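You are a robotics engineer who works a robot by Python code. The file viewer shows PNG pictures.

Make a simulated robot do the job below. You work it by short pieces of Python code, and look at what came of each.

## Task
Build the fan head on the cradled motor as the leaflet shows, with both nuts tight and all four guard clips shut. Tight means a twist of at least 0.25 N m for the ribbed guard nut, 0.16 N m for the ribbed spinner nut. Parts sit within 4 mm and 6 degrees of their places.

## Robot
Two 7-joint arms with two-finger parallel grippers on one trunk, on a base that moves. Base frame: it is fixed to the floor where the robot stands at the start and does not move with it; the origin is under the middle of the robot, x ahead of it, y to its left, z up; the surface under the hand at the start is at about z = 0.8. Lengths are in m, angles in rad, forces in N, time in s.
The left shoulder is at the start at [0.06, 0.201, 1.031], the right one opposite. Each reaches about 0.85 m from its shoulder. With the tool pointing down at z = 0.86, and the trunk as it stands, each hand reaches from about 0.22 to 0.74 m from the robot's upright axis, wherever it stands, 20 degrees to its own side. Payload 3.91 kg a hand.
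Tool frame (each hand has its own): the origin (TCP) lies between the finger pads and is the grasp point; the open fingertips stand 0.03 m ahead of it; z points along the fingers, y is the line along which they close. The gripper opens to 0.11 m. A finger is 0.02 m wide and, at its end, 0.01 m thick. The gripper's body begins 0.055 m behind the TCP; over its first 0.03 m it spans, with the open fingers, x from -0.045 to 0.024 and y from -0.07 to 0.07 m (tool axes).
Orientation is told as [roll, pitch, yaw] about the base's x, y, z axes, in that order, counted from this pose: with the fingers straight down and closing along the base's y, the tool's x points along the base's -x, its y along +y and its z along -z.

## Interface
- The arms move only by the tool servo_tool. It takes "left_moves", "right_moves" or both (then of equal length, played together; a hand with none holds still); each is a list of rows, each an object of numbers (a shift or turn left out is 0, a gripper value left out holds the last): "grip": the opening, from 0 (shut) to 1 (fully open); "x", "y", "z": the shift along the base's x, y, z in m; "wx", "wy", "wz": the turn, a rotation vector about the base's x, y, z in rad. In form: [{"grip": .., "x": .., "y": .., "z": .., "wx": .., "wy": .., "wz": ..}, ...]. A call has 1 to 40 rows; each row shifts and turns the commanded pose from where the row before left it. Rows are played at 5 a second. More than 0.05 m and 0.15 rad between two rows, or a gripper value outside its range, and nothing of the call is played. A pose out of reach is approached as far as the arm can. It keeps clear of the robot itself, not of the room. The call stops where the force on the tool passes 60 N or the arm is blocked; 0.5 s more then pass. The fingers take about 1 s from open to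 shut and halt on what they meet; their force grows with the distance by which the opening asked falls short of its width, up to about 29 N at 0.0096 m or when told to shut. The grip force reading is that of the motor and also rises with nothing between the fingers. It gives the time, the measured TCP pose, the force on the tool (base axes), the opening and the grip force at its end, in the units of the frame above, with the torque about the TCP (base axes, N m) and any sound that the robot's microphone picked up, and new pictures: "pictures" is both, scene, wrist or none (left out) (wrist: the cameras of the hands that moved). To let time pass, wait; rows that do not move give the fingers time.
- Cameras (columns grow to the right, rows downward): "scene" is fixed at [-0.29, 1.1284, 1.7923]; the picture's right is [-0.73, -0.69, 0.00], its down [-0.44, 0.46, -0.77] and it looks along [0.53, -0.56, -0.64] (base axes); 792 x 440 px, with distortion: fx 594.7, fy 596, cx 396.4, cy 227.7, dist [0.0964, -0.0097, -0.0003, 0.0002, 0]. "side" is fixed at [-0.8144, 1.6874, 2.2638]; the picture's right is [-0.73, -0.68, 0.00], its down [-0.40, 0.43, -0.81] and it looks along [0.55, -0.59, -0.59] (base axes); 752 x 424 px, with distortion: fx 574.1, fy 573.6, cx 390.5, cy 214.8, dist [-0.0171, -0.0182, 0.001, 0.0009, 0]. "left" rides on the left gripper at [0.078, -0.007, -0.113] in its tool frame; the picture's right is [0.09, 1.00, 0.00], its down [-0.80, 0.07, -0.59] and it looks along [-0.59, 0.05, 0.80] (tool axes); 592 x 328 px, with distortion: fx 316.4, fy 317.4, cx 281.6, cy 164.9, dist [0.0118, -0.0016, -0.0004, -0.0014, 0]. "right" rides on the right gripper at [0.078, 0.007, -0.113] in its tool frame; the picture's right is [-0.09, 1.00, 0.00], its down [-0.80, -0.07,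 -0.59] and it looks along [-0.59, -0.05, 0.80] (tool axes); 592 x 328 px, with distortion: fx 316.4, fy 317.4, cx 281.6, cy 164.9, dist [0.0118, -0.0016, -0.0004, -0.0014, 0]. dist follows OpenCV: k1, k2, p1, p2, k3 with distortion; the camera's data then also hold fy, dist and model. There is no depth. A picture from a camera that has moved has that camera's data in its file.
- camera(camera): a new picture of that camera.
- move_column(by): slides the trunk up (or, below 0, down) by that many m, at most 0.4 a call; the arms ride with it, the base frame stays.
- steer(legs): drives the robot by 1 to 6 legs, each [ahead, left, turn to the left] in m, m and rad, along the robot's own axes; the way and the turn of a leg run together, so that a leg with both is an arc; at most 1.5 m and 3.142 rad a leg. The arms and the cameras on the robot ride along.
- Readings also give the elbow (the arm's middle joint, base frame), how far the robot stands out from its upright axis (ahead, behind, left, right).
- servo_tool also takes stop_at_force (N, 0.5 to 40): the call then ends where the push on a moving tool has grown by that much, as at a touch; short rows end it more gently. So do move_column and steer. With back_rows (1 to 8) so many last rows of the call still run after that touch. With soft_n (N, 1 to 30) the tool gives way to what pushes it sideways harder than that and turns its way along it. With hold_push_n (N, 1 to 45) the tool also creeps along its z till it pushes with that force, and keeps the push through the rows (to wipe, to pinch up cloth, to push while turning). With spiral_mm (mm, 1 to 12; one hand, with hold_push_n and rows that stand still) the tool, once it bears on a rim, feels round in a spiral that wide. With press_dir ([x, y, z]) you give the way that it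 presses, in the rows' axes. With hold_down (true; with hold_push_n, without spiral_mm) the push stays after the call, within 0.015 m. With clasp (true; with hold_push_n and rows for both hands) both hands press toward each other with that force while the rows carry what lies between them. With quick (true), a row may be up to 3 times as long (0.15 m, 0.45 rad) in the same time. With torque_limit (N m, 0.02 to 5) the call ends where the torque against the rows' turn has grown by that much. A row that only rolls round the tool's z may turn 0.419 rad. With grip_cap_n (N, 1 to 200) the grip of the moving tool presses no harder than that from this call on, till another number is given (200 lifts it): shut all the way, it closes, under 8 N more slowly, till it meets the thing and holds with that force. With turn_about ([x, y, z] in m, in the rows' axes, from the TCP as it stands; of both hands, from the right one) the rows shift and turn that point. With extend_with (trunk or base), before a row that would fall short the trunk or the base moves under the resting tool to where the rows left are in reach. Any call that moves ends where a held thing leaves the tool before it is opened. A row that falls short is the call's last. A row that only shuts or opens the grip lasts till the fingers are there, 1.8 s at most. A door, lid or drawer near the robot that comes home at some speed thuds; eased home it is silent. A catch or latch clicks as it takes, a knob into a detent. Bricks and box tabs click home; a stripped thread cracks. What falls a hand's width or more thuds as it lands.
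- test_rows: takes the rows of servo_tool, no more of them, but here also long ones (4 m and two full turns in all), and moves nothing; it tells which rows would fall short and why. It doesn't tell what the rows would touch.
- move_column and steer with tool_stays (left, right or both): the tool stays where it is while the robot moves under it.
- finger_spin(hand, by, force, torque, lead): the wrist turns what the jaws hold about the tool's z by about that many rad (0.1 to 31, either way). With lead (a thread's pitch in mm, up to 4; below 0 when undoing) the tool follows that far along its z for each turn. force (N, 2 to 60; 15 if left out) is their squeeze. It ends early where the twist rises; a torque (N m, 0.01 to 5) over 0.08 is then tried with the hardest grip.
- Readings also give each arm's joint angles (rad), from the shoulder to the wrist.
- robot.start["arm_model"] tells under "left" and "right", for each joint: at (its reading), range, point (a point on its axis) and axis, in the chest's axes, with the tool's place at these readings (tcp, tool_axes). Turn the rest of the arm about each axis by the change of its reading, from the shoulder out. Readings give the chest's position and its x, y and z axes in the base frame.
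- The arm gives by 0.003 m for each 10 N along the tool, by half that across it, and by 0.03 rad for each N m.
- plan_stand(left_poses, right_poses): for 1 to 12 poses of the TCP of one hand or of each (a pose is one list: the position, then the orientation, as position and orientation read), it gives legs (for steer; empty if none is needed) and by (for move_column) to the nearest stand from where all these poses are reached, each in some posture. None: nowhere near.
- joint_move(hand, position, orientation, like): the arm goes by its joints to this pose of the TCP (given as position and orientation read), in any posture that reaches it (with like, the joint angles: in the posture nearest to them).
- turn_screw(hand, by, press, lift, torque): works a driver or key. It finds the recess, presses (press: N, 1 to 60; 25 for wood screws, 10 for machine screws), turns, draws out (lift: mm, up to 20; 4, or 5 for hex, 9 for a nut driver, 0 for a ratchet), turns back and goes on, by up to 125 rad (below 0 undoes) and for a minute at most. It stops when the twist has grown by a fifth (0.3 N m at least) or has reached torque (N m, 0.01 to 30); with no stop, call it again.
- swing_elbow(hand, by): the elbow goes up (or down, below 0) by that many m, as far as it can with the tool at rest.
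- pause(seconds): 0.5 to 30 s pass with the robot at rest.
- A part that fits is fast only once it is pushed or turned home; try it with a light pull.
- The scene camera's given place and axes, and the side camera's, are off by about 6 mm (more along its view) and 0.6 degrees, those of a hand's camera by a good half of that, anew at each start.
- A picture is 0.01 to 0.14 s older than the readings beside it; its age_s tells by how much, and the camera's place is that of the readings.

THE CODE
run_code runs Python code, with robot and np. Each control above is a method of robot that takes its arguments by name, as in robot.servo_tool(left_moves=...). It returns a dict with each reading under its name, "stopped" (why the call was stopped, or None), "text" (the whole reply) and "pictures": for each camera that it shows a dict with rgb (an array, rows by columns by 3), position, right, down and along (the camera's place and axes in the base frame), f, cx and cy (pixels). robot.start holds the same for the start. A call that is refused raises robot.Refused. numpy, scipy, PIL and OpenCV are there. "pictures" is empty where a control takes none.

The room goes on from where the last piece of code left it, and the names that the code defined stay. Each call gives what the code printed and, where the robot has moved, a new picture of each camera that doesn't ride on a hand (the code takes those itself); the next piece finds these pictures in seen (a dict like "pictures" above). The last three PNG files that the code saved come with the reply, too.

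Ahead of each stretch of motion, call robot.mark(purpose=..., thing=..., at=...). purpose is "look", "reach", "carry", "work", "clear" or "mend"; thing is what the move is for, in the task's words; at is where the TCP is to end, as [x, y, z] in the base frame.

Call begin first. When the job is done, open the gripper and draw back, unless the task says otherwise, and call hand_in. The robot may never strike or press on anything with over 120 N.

Request:
begin()

```text
The code runs in /workdir/runs/start0.
t: 0.0
left_position: [0.2911, 0.3384, 1.2134]
left_orientation: [-0.002, -0.001, 0.0]
left_contact_force: [0.3, 1.1, 1.2]
left_ft_torque: [0.01, -0.04, 0.03]
left_gripper_width: 0.1099
left_grasp_force: 0.1
left_joint angles: [0.23, -0.218, 0.187, 1.52, -0.318, 1.806, -0.127]
left_elbow: [-0.0116, 0.2991, 1.3468]
right_position: [0.3764, 0.0013, 1.1816]
right_orientation: [-0.001, -0.002, -0.001]
right_contact_force: [0.2, -0.3, -0.3]
right_ft_torque: [0.01, -0.02, -0.03]
right_gripper_width: 0.1099
right_grasp_force: 0.1
right_joint angles: [1.634, -0.761, 1.759, 1.306, 0.405, 1.717, 0.218]
right_elbow: [0.0746, -0.0642, 1.3406]
trunk travel left (down, up): [-0.475, 0.115]
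robot x, y, heading: [0.0011, -0.0019, -0.001]
stands out: [0.422, 0.287, 0.409, 0.287]
chest position: [0.0017, 0.0016, 1.032]
chest axes: [[1.0, 0.0, -0.0008], [0.0, 1.0, -0.001], [0.0008, 0.001, 1.0]]
at 0 s; pictures: scene, side
```

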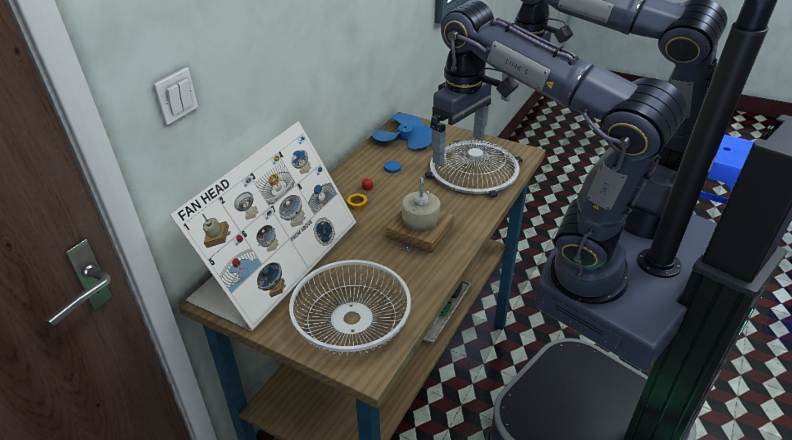

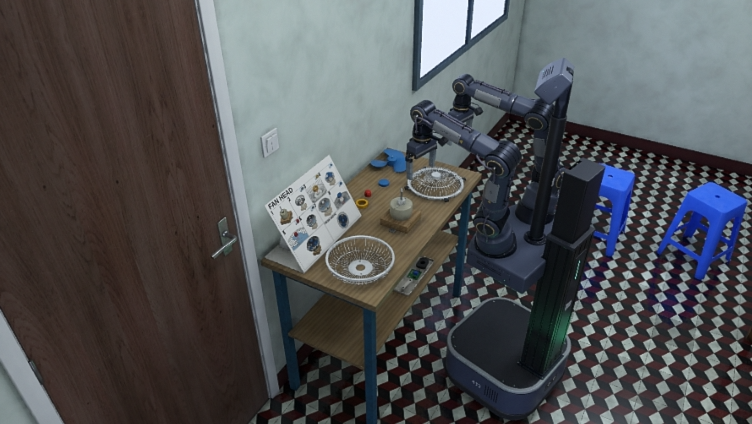

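```python
import numpy as np, cv2
from PIL import Image
print(robot.start.keys())
print({k:(v if k!='rgb' else v.shape) for k,v in robot.start['pictures']['scene'].items()})
def save(img,name,box=None,s=1):
    if isinstance(img,dict): img=img['rgb']
    if box: img=img[box[1]:box[3],box[0]:box[2]]
    if s!=1: img=cv2.resize(np.ascontiguousarray(img),None,fx=s,fy=s,interpolation=cv2.INTER_CUBIC)
    Image.fromarray(img).save(name)
L0=robot.camera(camera='left'); R0=robot.camera(camera='right')
print(L0['text'])
L0=L0['pictures']['left'];R0=R0['pictures']['right']
print({k:(v if k!='rgb' else v.shape) for k,v in L0.items()})
S0=robot.start['pictures']['scene']; D0=robot.start['pictures']['side']
save(S0,'leaf.png',(160,110,370,340),5)
save(L0,'l0.png',None,2);save(R0,'r0.png',None,2)
print(robot.start['arm_model'])
```

```text
dict_keys(['stopped', 'text', 't', 'left_position', 'left_orientation', 'left_contact_force', 'left_ft_torque', 'left_gripper_width', 'left_grasp_force', 'left_joint angles', 'left_elbow', 'right_position', 'right_orientation', 'right_contact_force', 'right_ft_torque', 'right_gripper_width', 'right_grasp_force', 'right_joint angles', 'right_elbow', 'trunk travel left (down, up)', 'robot x, y, heading', 'stands out', 'chest position', 'chest axes', 'pictures', 'arm_model'])
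{'position': array([-0.29  ,  1.1284,  1.7923]), 'right': array([-0.7273, -0.6864,  0.    ]), 'down': array([-0.4365,  0.4625, -0.7717]), 'along': array([ 0.5297, -0.5612, -0.636 ]), 'f': 594.7, 'cx': 396.4, 'cy': 227.7, 'fy': 596.0, 'dist': array([ 0.0964, -0.0097, -0.0003,  0.0002,  0.    ]), 'model': 'radial', 'age_s': 0.086, 'rgb': (440, 792, 3)}
taken
{'position': array([0.212 , 0.3322, 1.3273]), 'right': array([-0.0892,  0.996 , -0.0012]), 'down': array([0.8007, 0.0724, 0.5946]), 'along': array([ 0.5924,  0.0521, -0.804 ]), 'f': 316.4, 'cx': 281.6, 'cy': 164.9, 'fy': 317.4, 'dist': array([ 0.0118, -0.0016, -0.0004, -0.0014,  0.    ]), 'model': 'radial', 'age_s': 0.019, 'rgb': (328, 592, 3)}
{'left': {'at': [0.23056, -0.21834, 0.18692, 1.52105, -0.31835, 1.80589, -0.12689], 'range': [[-2.25147, 2.25147], [-1.46608, 2.05949], [-2.56563, 2.56563], [0.03491, 2.6529], [-2.86234, 2.86234], [-2.00713, 2.00713], [-3.00197, 3.00197]], 'point': [[0.0593, 0.1453, -0.1508], [0.0591, 0.2004, 0.0005], [0.0377, 0.2295, 0.0952], [-0.0124, 0.2975, 0.3162], [0.0839, 0.3098, 0.3396], [0.2885, 0.3358, 0.3892], [0.2886, 0.3359, 0.3192]], 'axis': [[-0.0008, 0.342, 0.9397], [-0.2283, 0.9148, -0.3331], [0.2116, -0.2873, -0.9342], [-0.0476, 0.9516, -0.3035], [-0.9645, -0.1229, -0.2339], [-0.1266, 0.992, 0.0009], [-0.0008, -0.001, 1.0]], 'slides': [False, False, False, False, False, False, False], 'tcp': [0.2887, 0.336, 0.1842], 'tool_axes': [[-1.0, 0.0, -0.0008], [0.0, 1.0, 0.001], [0.0008, 0.001, -1.0]]}, 'right': {'at': [1.63363, -0.76114, 1.75894, 1.30481, 0.40457, 1.7174, 0.21834], 'range': [[-2.25147, 2.25147], [-1.46608, 2.05949], [-2.56563, 2.56563], [0.03491, 2.6529], [-2.86234, 2.86234], [-2.00713, 2.00713], [-3.00197, 3.00197]], 'point': [[0.0593, -0.1471, -0.1511], [0.0591, -0.2024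, 0.0001], [0.0634, -0.1621, 0.093], [0.0735, -0.0681, 0.3099], [0.1699, -0.0467, 0.3248], [0.3747, -0.0014, 0.3565], [0.3749, -0.0012, 0.2865]], 'axis': [[0.0008, 0.3438, -0.939], [0.9981, -0.0589, -0.0207], [0.0425, 0.3975, 0.9166], [-0.1417, 0.9106, -0.3883], [0.9654, 0.2138, 0.1493], [-0.2164, 0.9763, 0.0009], [0.0029, 0.0016, -1.0]], 'slides': [False, False, False, False, False, False, False], 'tcp': [0.3753, -0.001, 0.1515], 'tool_axes': [[-1.0, 0.0003, -0.0029], [0.0003, 1.0, 0.0016], [0.0029, 0.0016, -1.0]]}}
at 0 s; pictures: leaf.png, l0.png, r0.png
```

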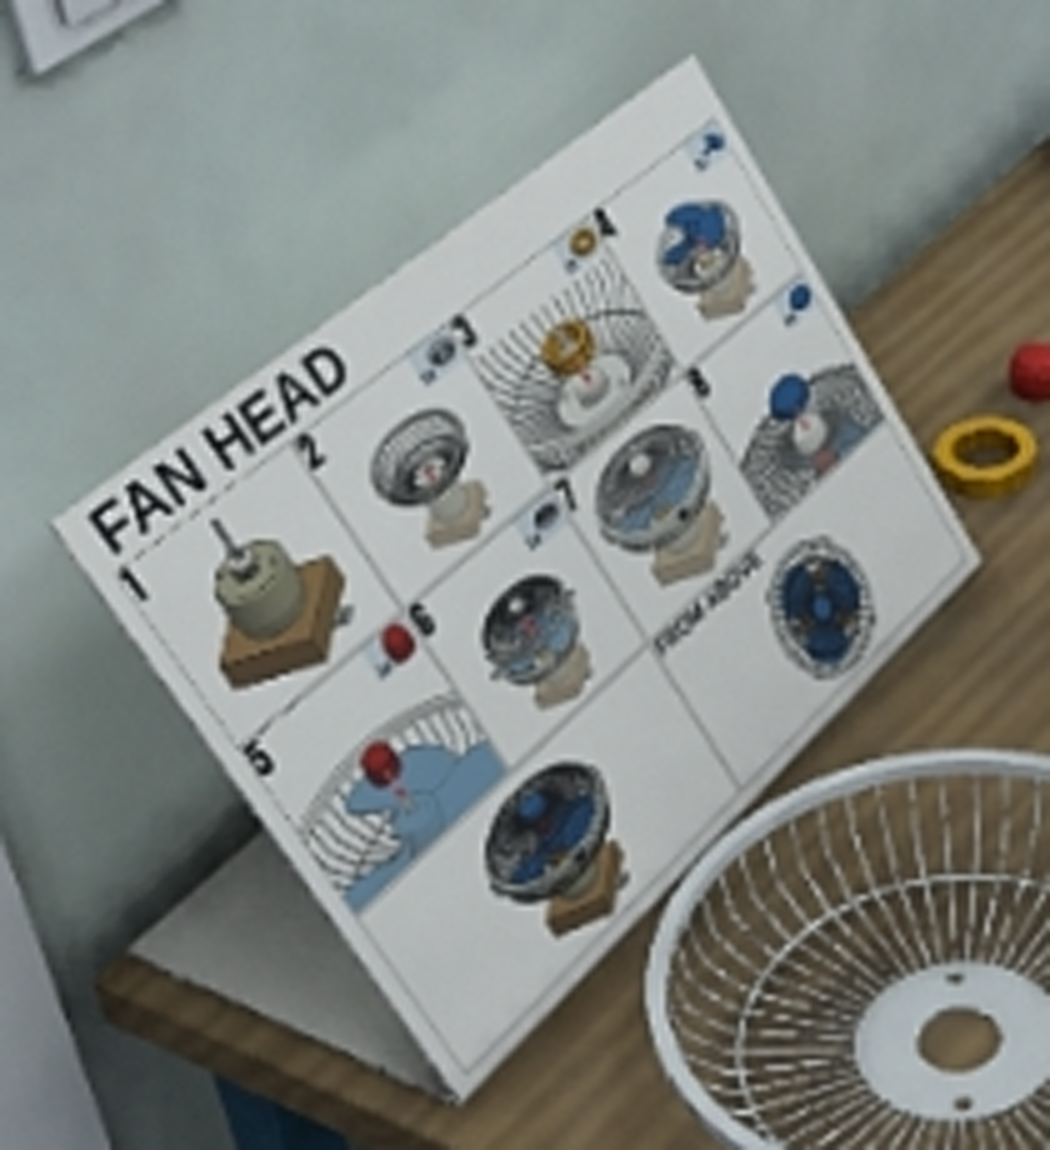

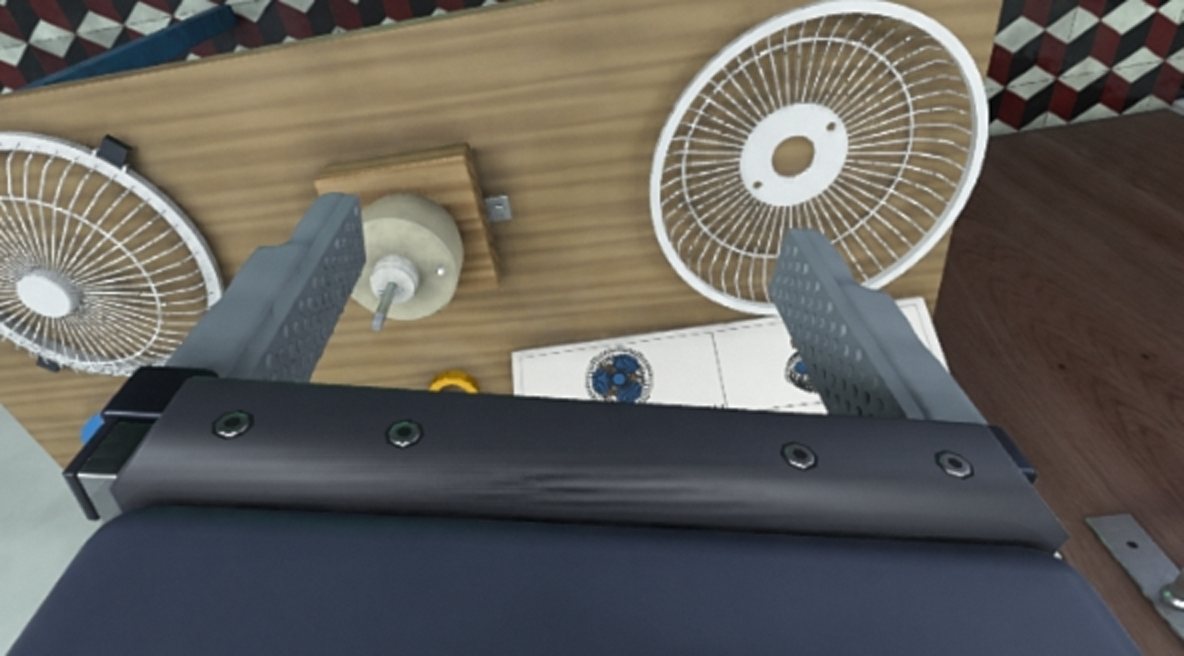

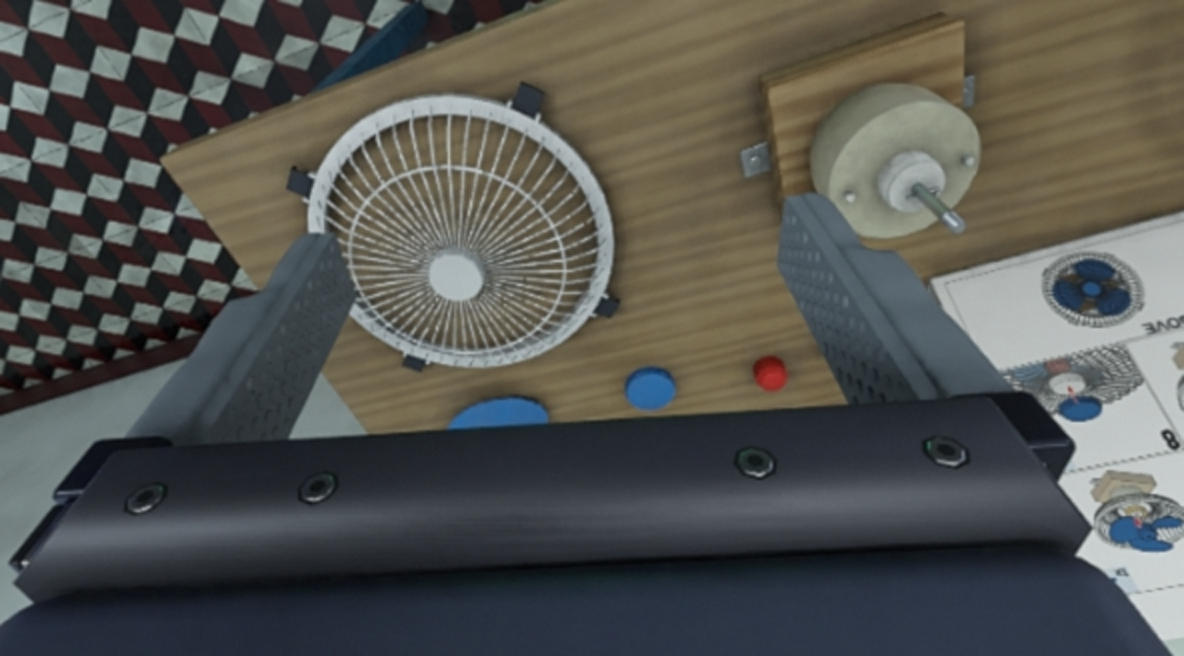

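```python
def K(c): return np.array([[c['f'],0,c['cx']],[0,c.get('fy',c['f']),c['cy']],[0,0,1.]])
def Rm(c):
    M=np.array([c['right'],c['down'],c['along']],float)
    u,s,vt=np.linalg.svd(M); return u@vt
def ray(c,uv):
    p=cv2.undistortPoints(np.array([[uv]],float),K(c),np.array(c['dist'],float))[0,0]
    d=Rm(c).T@np.array([p[0],p[1],1.]); return d/np.linalg.norm(d)
def onz(c,uv,z):
    d=ray(c,uv); o=np.array(c['position']); return o+d*(z-o[2])/d[2]
def proj(c,P):
    P=np.atleast_2d(np.array(P,float)); Q=(P-np.array(c['position']))@Rm(c).T
    return cv2.projectPoints(Q,np.zeros(3),np.zeros(3),K(c),np.array(c['dist'],float))[0][:,0,:]
def tri(obs):
    A=np.zeros((3,3));b=np.zeros(3)
    for c,uv in obs:
        d=ray(c,uv);M=np.eye(3)-np.outer(d,d);A+=M;b+=M@np.array(c['position'])
    P=np.linalg.solve(A,b)
    return P,[np.round(proj(c,P)[0]-np.array(uv),1) for c,uv in obs]
def avg(cam,n=6):
    ps=[robot.camera(camera=cam)['pictures'][cam] for i in range(n)]
    c=dict(ps[-1]); c['rgb']=np.mean([p['rgb'].astype(float) for p in ps],0).round().astype(np.uint8)
    print(cam,np.abs(ps[0]['rgb'].astype(float)-ps[1]['rgb']).mean())
    return c
S0=avg('scene');R0=avg('right');L0=avg('left')
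def zoom(c,name,box,s,grid=10,pts=None):
    img=c['rgb'] if isinstance(c,dict) else c
    im=cv2.resize(np.ascontiguousarray(img[box[1]:box[3],box[0]:box[2]]),None,fx=s,fy=s,interpolation=cv2.INTER_CUBIC)
    if grid:
        for u in range((box[0]//grid+1)*grid,box[2],grid):
            x=int((u-box[0]+.5)*s);cv2.line(im,(x,0),(x,8),(255,255,0),1);cv2.putText(im,str(u),(x-12,20),0,.35,(255,255,0),1)
        for v in range((box[1]//grid+1)*grid,box[3],grid):
            y=int((v-box[1]+.5)*s);cv2.line(im,(0,y),(8,y),(255,255,0),1);cv2.putText(im,str(v),(10,y+4),0,.35,(255,255,0),1)
    if pts is not None:
        for p in pts:
            cv2.circle(im,(int(round((p[0]-box[0]+.5)*s)),int(round((p[1]-box[1]+.5)*s))),1,(255,0,255),-1)
    if name: Image.fromarray(im).save(name)
    return im
zoom(S0,'a.png',(335,100,545,265),6)
zoom(R0,'b.png',(360,0,510,130),8)
zoom(R0,'c.png',(130,30,330,200),6)
```

```text
scene 0.8081850704009795
right 2.3825052186332676
left 4.516215529553945
at 0 s; pictures: a.png, b.png, c.png
```

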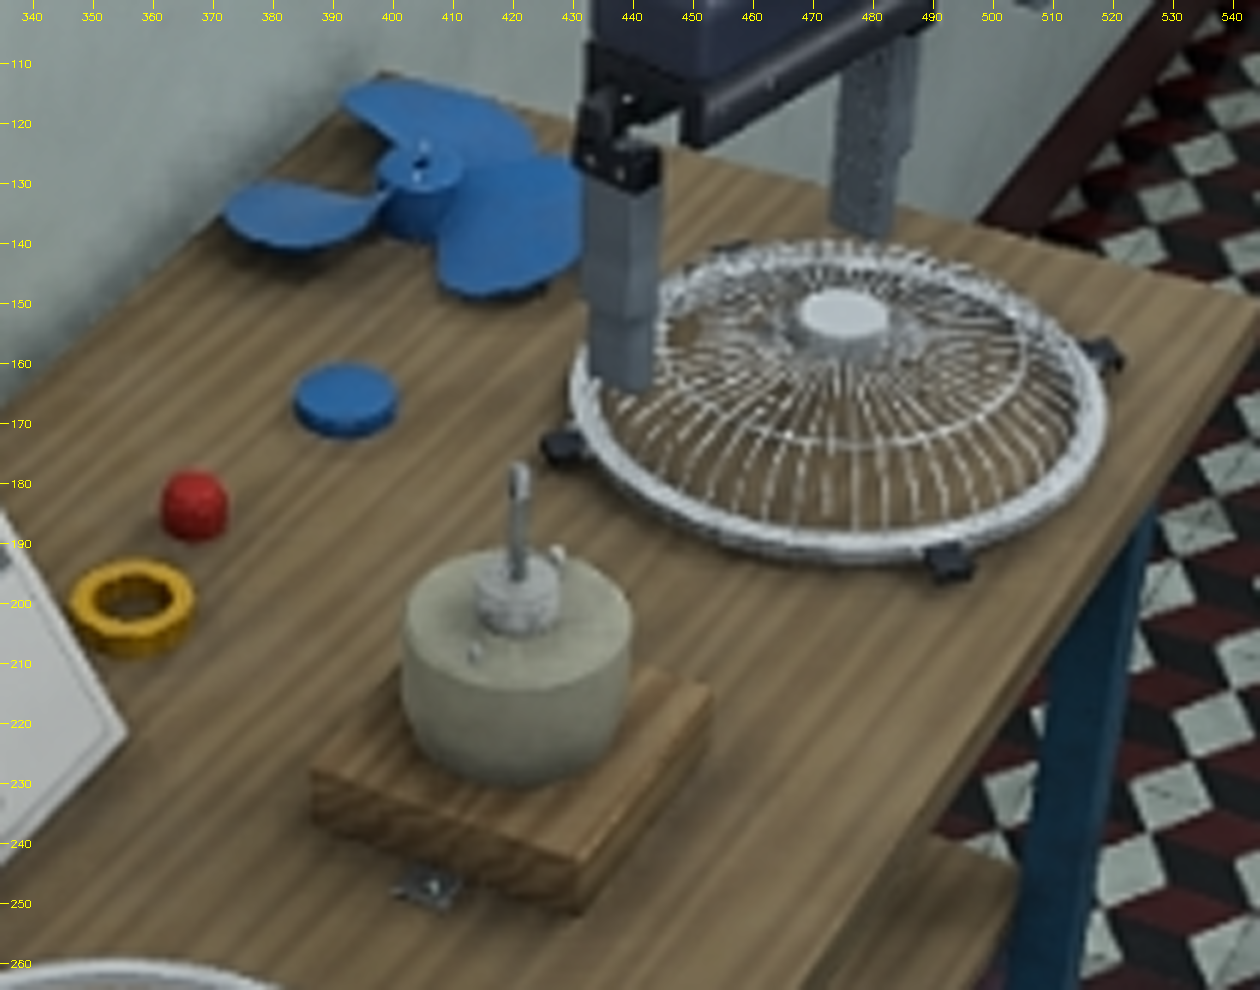

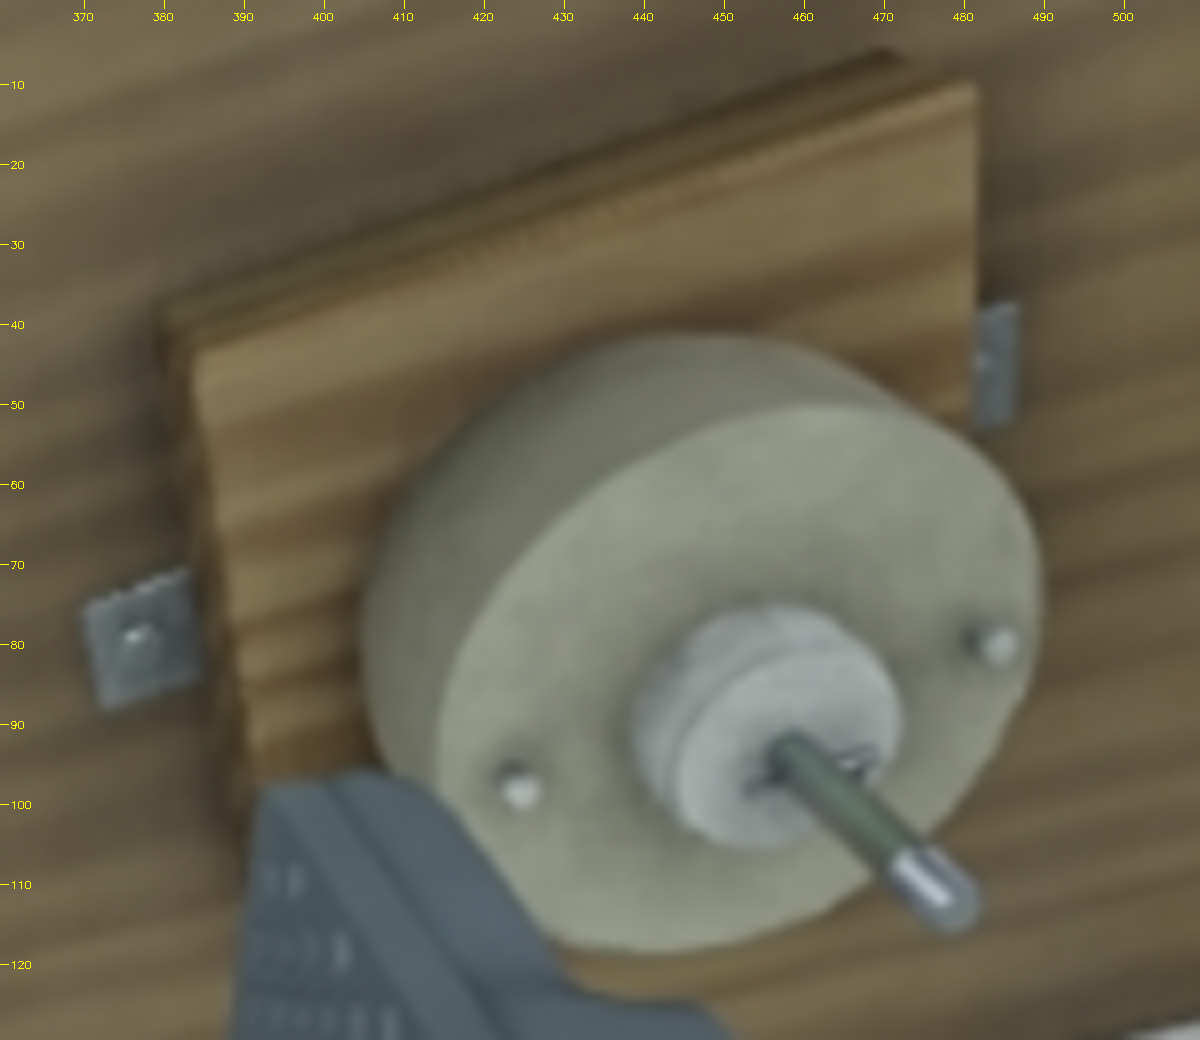

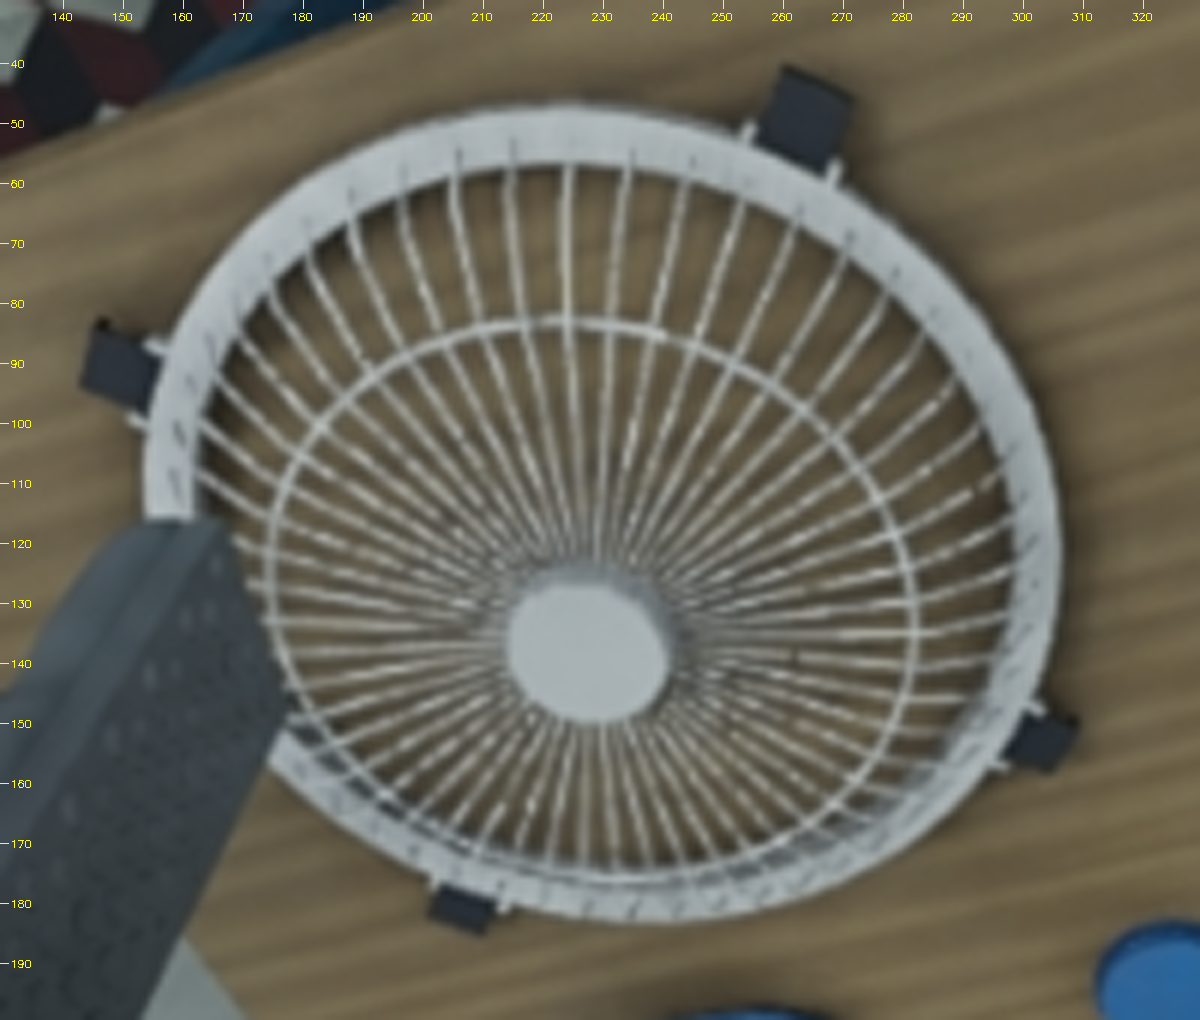

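```python
zoom(L0,'a.png',(140,60,280,200),8)
zoom(L0,'b.png',(315,0,505,170),6)
zoom(S0,'c.png',(280,245,425,365),8)
```

```text
at 0 s; pictures: a.png, b.png, c.png
```

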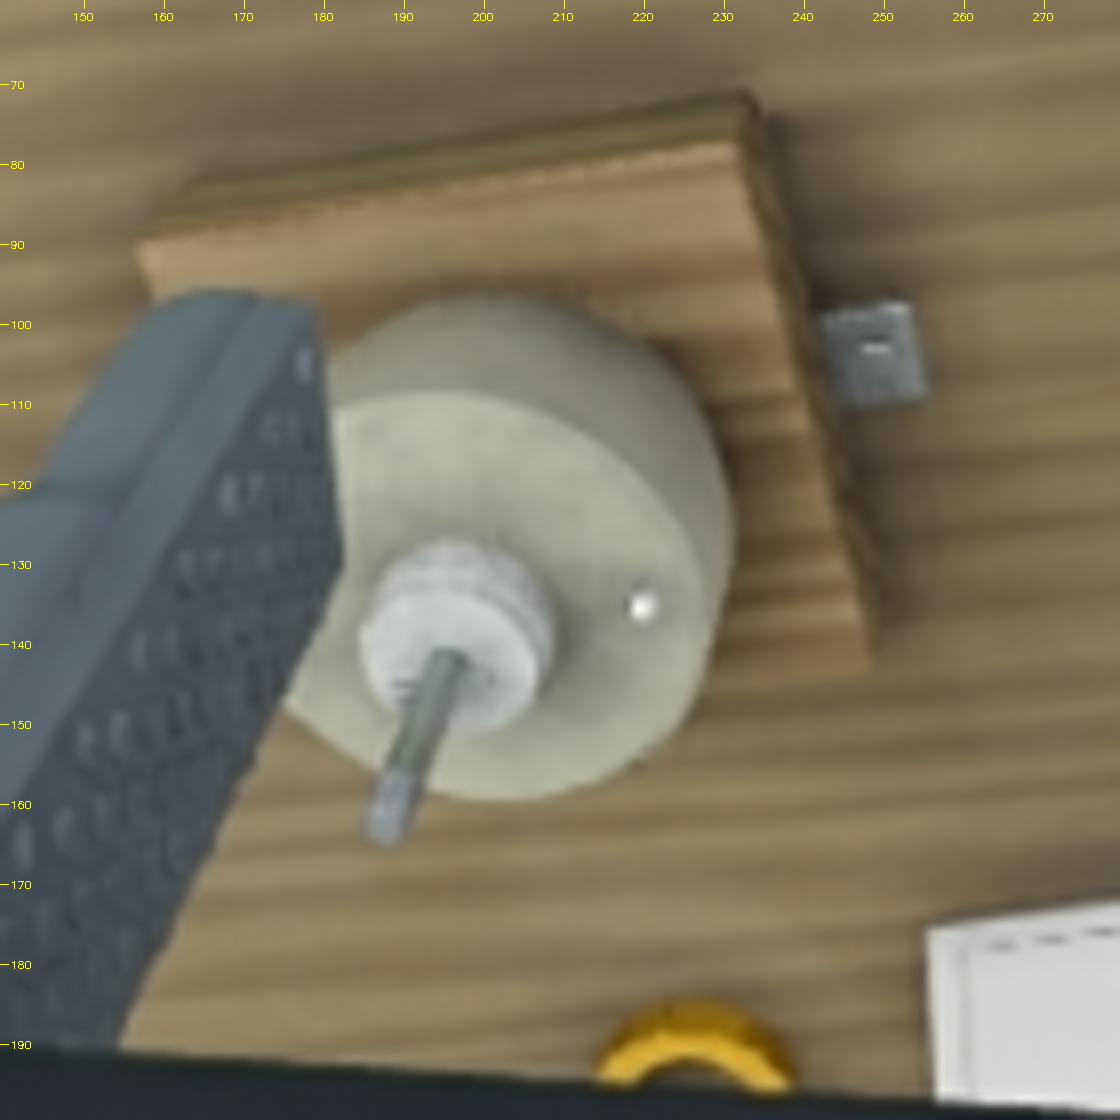

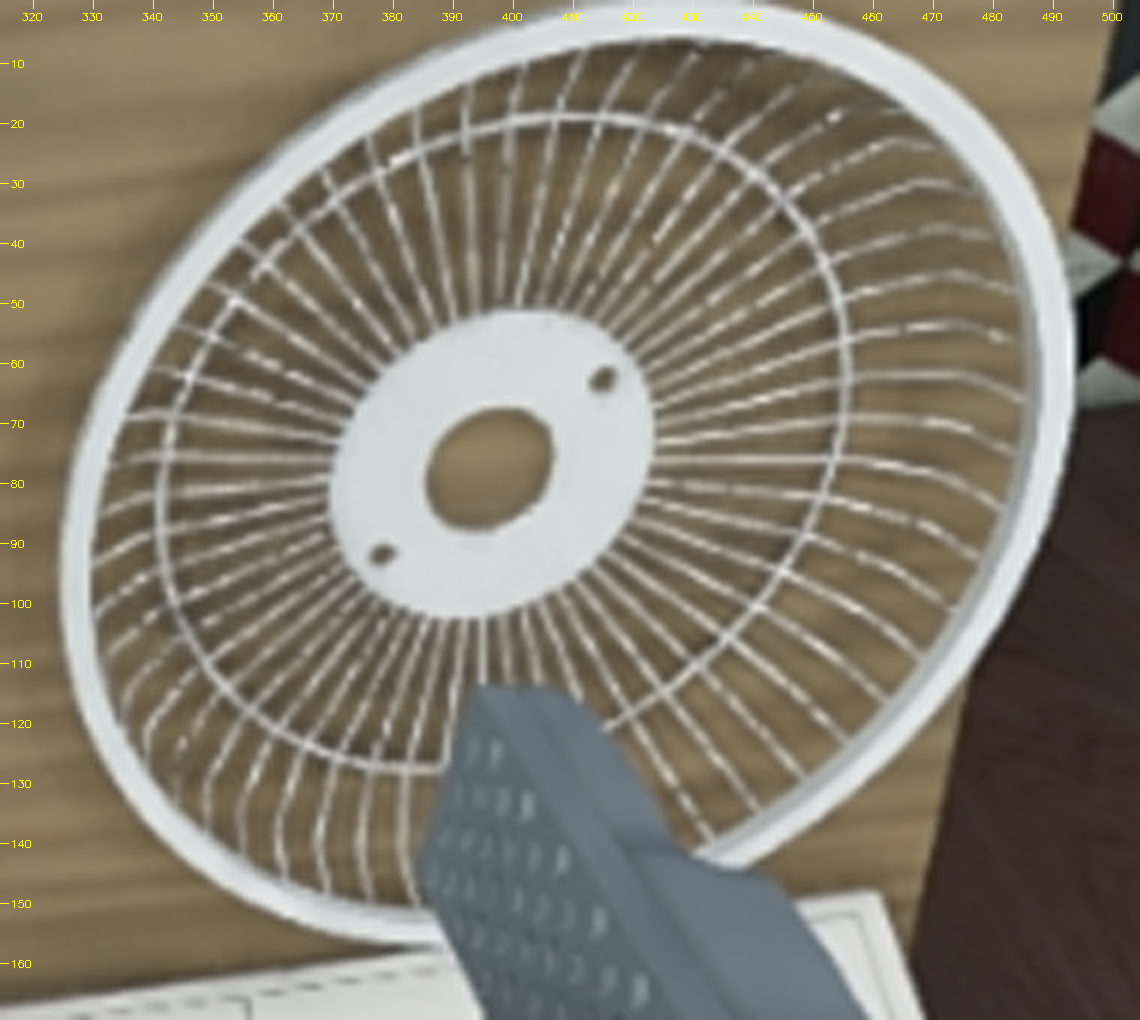

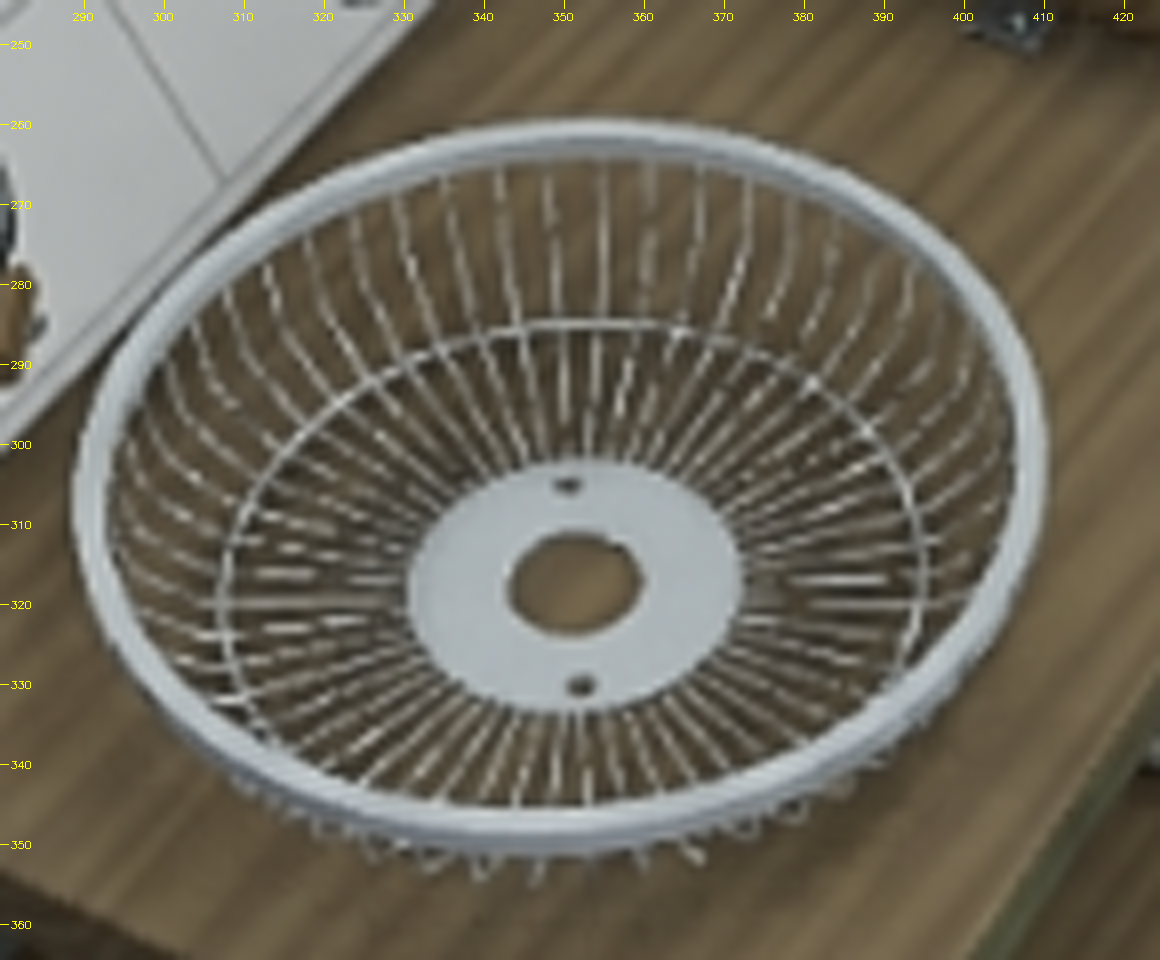

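```python
obs={
'tip':[(L0,(187.8,162.5)),(R0,(478.6,112.5)),(S0,(421,177.5))],
'collar':[(L0,(195.7,141.7)),(R0,(458,92.8)),(S0,(420.8,195.5))],
'pinL':[(L0,(219.7,135.2)),(R0,(484,80)),(S0,(413.7,207.5))],
'pinR':[(R0,(424.6,98.3)),(S0,(427.6,191.3))],
'c1':[(L0,(231.5,77.5)),(R0,(481.5,9.7)),(S0,(431,241.5))],
'c2':[(L0,(156.5,89.7)),(R0,(384,43.7)),(S0,(453,214))],
'gc':[(L0,(396.3,77.6)),(S0,(351.4,317.3))],
'h1':[(L0,(415.1,62.6)),(S0,(352.2,330.2))],
'h2':[(L0,(378.4,91.8)),(S0,(350.6,305.1))],
'red':[(R0,(385,186)),(S0,(367,184))],
'badge':[(R0,(325,195)),(S0,(392.2,165))],
'fhub':[(R0,(227.6,138.3)),(S0,(475.3,151.7)),(L0,(22,146))],
'leaf':[(L0,(255.7,175.5)),(R0,(465,140)),(S0,(355.8,221.8))],
}
for k,o in obs.items():
    P,r=tri(o);print(k,P.round(4),r)
# rectify leaflet
src=np.float32([[170.5,214.3],[298.5,120.7],[356,221.8],[251.7,331]])
H=cv2.getPerspectiveTransform(src,np.float32([[0,0],[1400,0],[1400,1000],[0,1000]]))
save(cv2.warpPerspective(S0['rgb'],H,(1400,1000),flags=cv2.INTER_CUBIC),'a.png')
save(np.ascontiguousarray(zoom(R0,None,(460,100,592,328),6,0)[::-1,::-1]),'b.png')
```

```text
tip [0.4873 0.2204 0.965 ] [array([-2. ,  0.2]), array([ 1.1, -0.9]), array([-0.8,  0.4])]
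collar [0.4864 0.2202 0.9117] [array([-1.7,  0.2]), array([ 0.9, -1.1]), array([-0.8,  0.2])]
pinL [0.4778 0.2559 0.8995] [array([-1.3, -0.4]), array([ 0.7, -0.8]), array([-0.8, -0. ])]
pinR [0.4953 0.182  0.9016] [array([-0.2, -0.9]), array([-0.4, -0.3])]
c1 [0.4088 0.2659 0.8347] [array([-1.6, -0.1]), array([ 1.3, -0.3]), array([-0.5,  0.5])]
c2 [0.4412 0.1421 0.8327] [array([-1.9, -0.5]), array([ 0.8, -0.4]), array([-0.9,  0.3])]
gc [0.3972 0.5466 0.7985] [array([-0.1, -0.4]), array([-0.3, -0.2])]
h1 [0.3694 0.5704 0.7977] [array([-0.1, -0.5]), array([-0.3, -0.2])]
h2 [0.4251 0.5229 0.7986] [array([-0.1, -0.5]), array([-0.3, -0.2])]
red [0.7244 0.1773 0.8114] [array([-0.2, -1. ]), array([-0.4, -0.6])]
badge [0.7386 0.058  0.8114] [array([-0.1, -0.7]), array([-0.3, -0.4])]
fhub [ 0.5599 -0.1013  0.8573] [array([ 0.7, -0.8]), array([-1.2,  0.8]), array([-3.8,  0.4])]
leaf [0.6309 0.3127 0.8046] [array([-0.7,  0.4]), array([ 0.1, -2. ]), array([-0.9, -0.6])]
at 0 s; pictures: a.png, b.png
```

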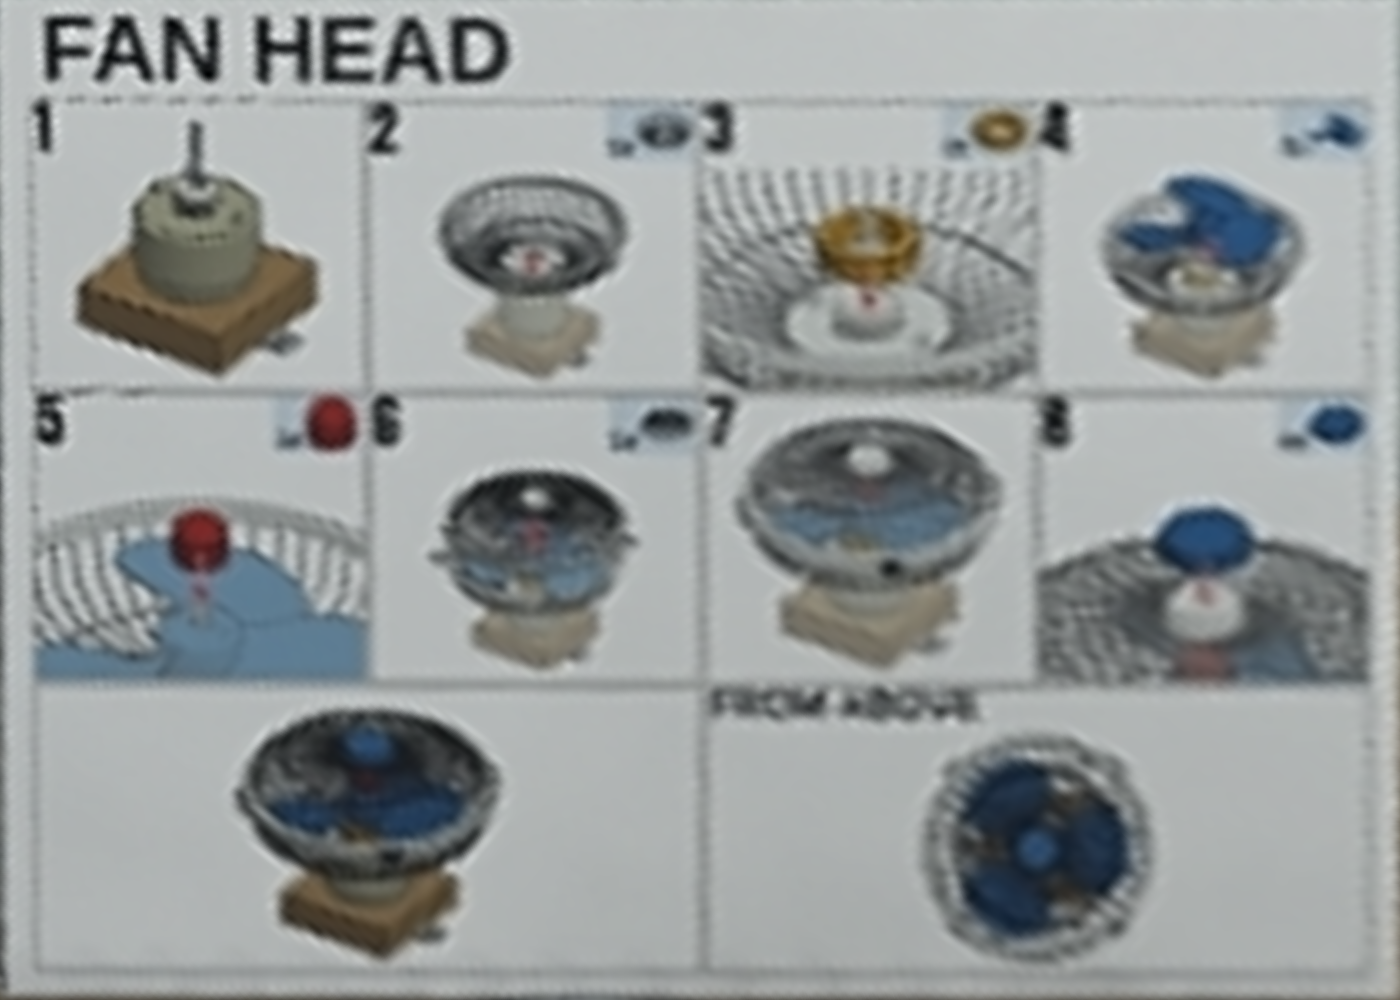

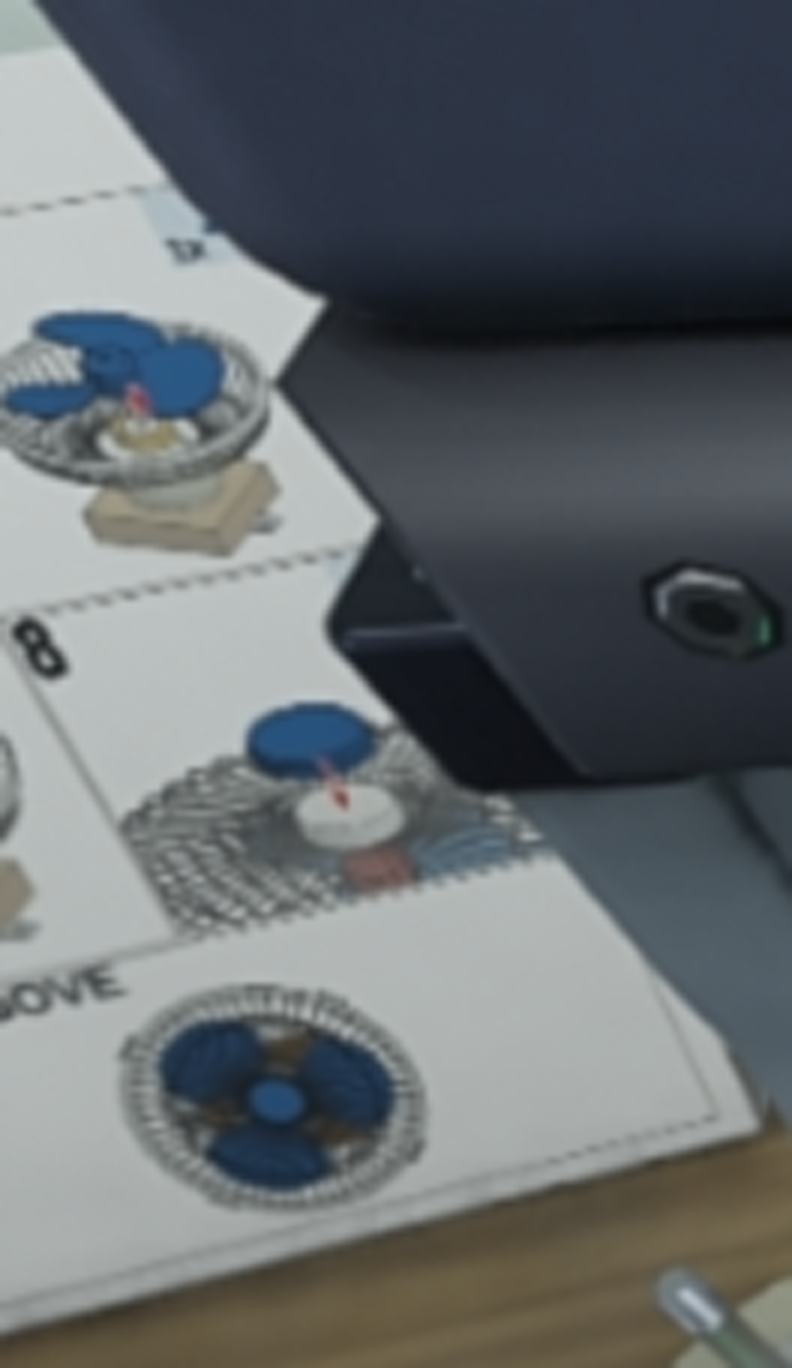

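```python
D0=avg('side')
zoom(D0,'a.png',(250,130,610,424),4,20)
zoom(S0,'b.png',(380,130,760,440),3,20)
zoom(S0,'c.png',(362,102,442,157),14,5)
for n,c,uv in [('nearR',S0,(546,150)),('nearL',S0,(378,403)),('farL',S0,(179,306)),('farR',S0,(398,111.5)),('nearR_R',R0,(80,78)),('yellow',S0,(356.5,199.5))]:
    print(n,onz(c,uv,0.8).round(3))
print(onz(S0,(356.5,199.5),0.812),onz(S0,(404.7,127),0.835))
```

```text
side 0.8008141810517865
nearR [ 0.459 -0.338  0.8  ]
nearL [0.199 0.662 0.8  ]
farL [0.701 0.786 0.8  ]
farR [ 0.96  -0.204  0.8  ]
nearR_R [ 0.463 -0.331  0.8  ]
yellow [0.702 0.239 0.8  ]
[0.68963915 0.25018352 0.812     ] [ 0.83216452 -0.0989164   0.835     ]
at 0 s; pictures: a.png, b.png, c.png
```

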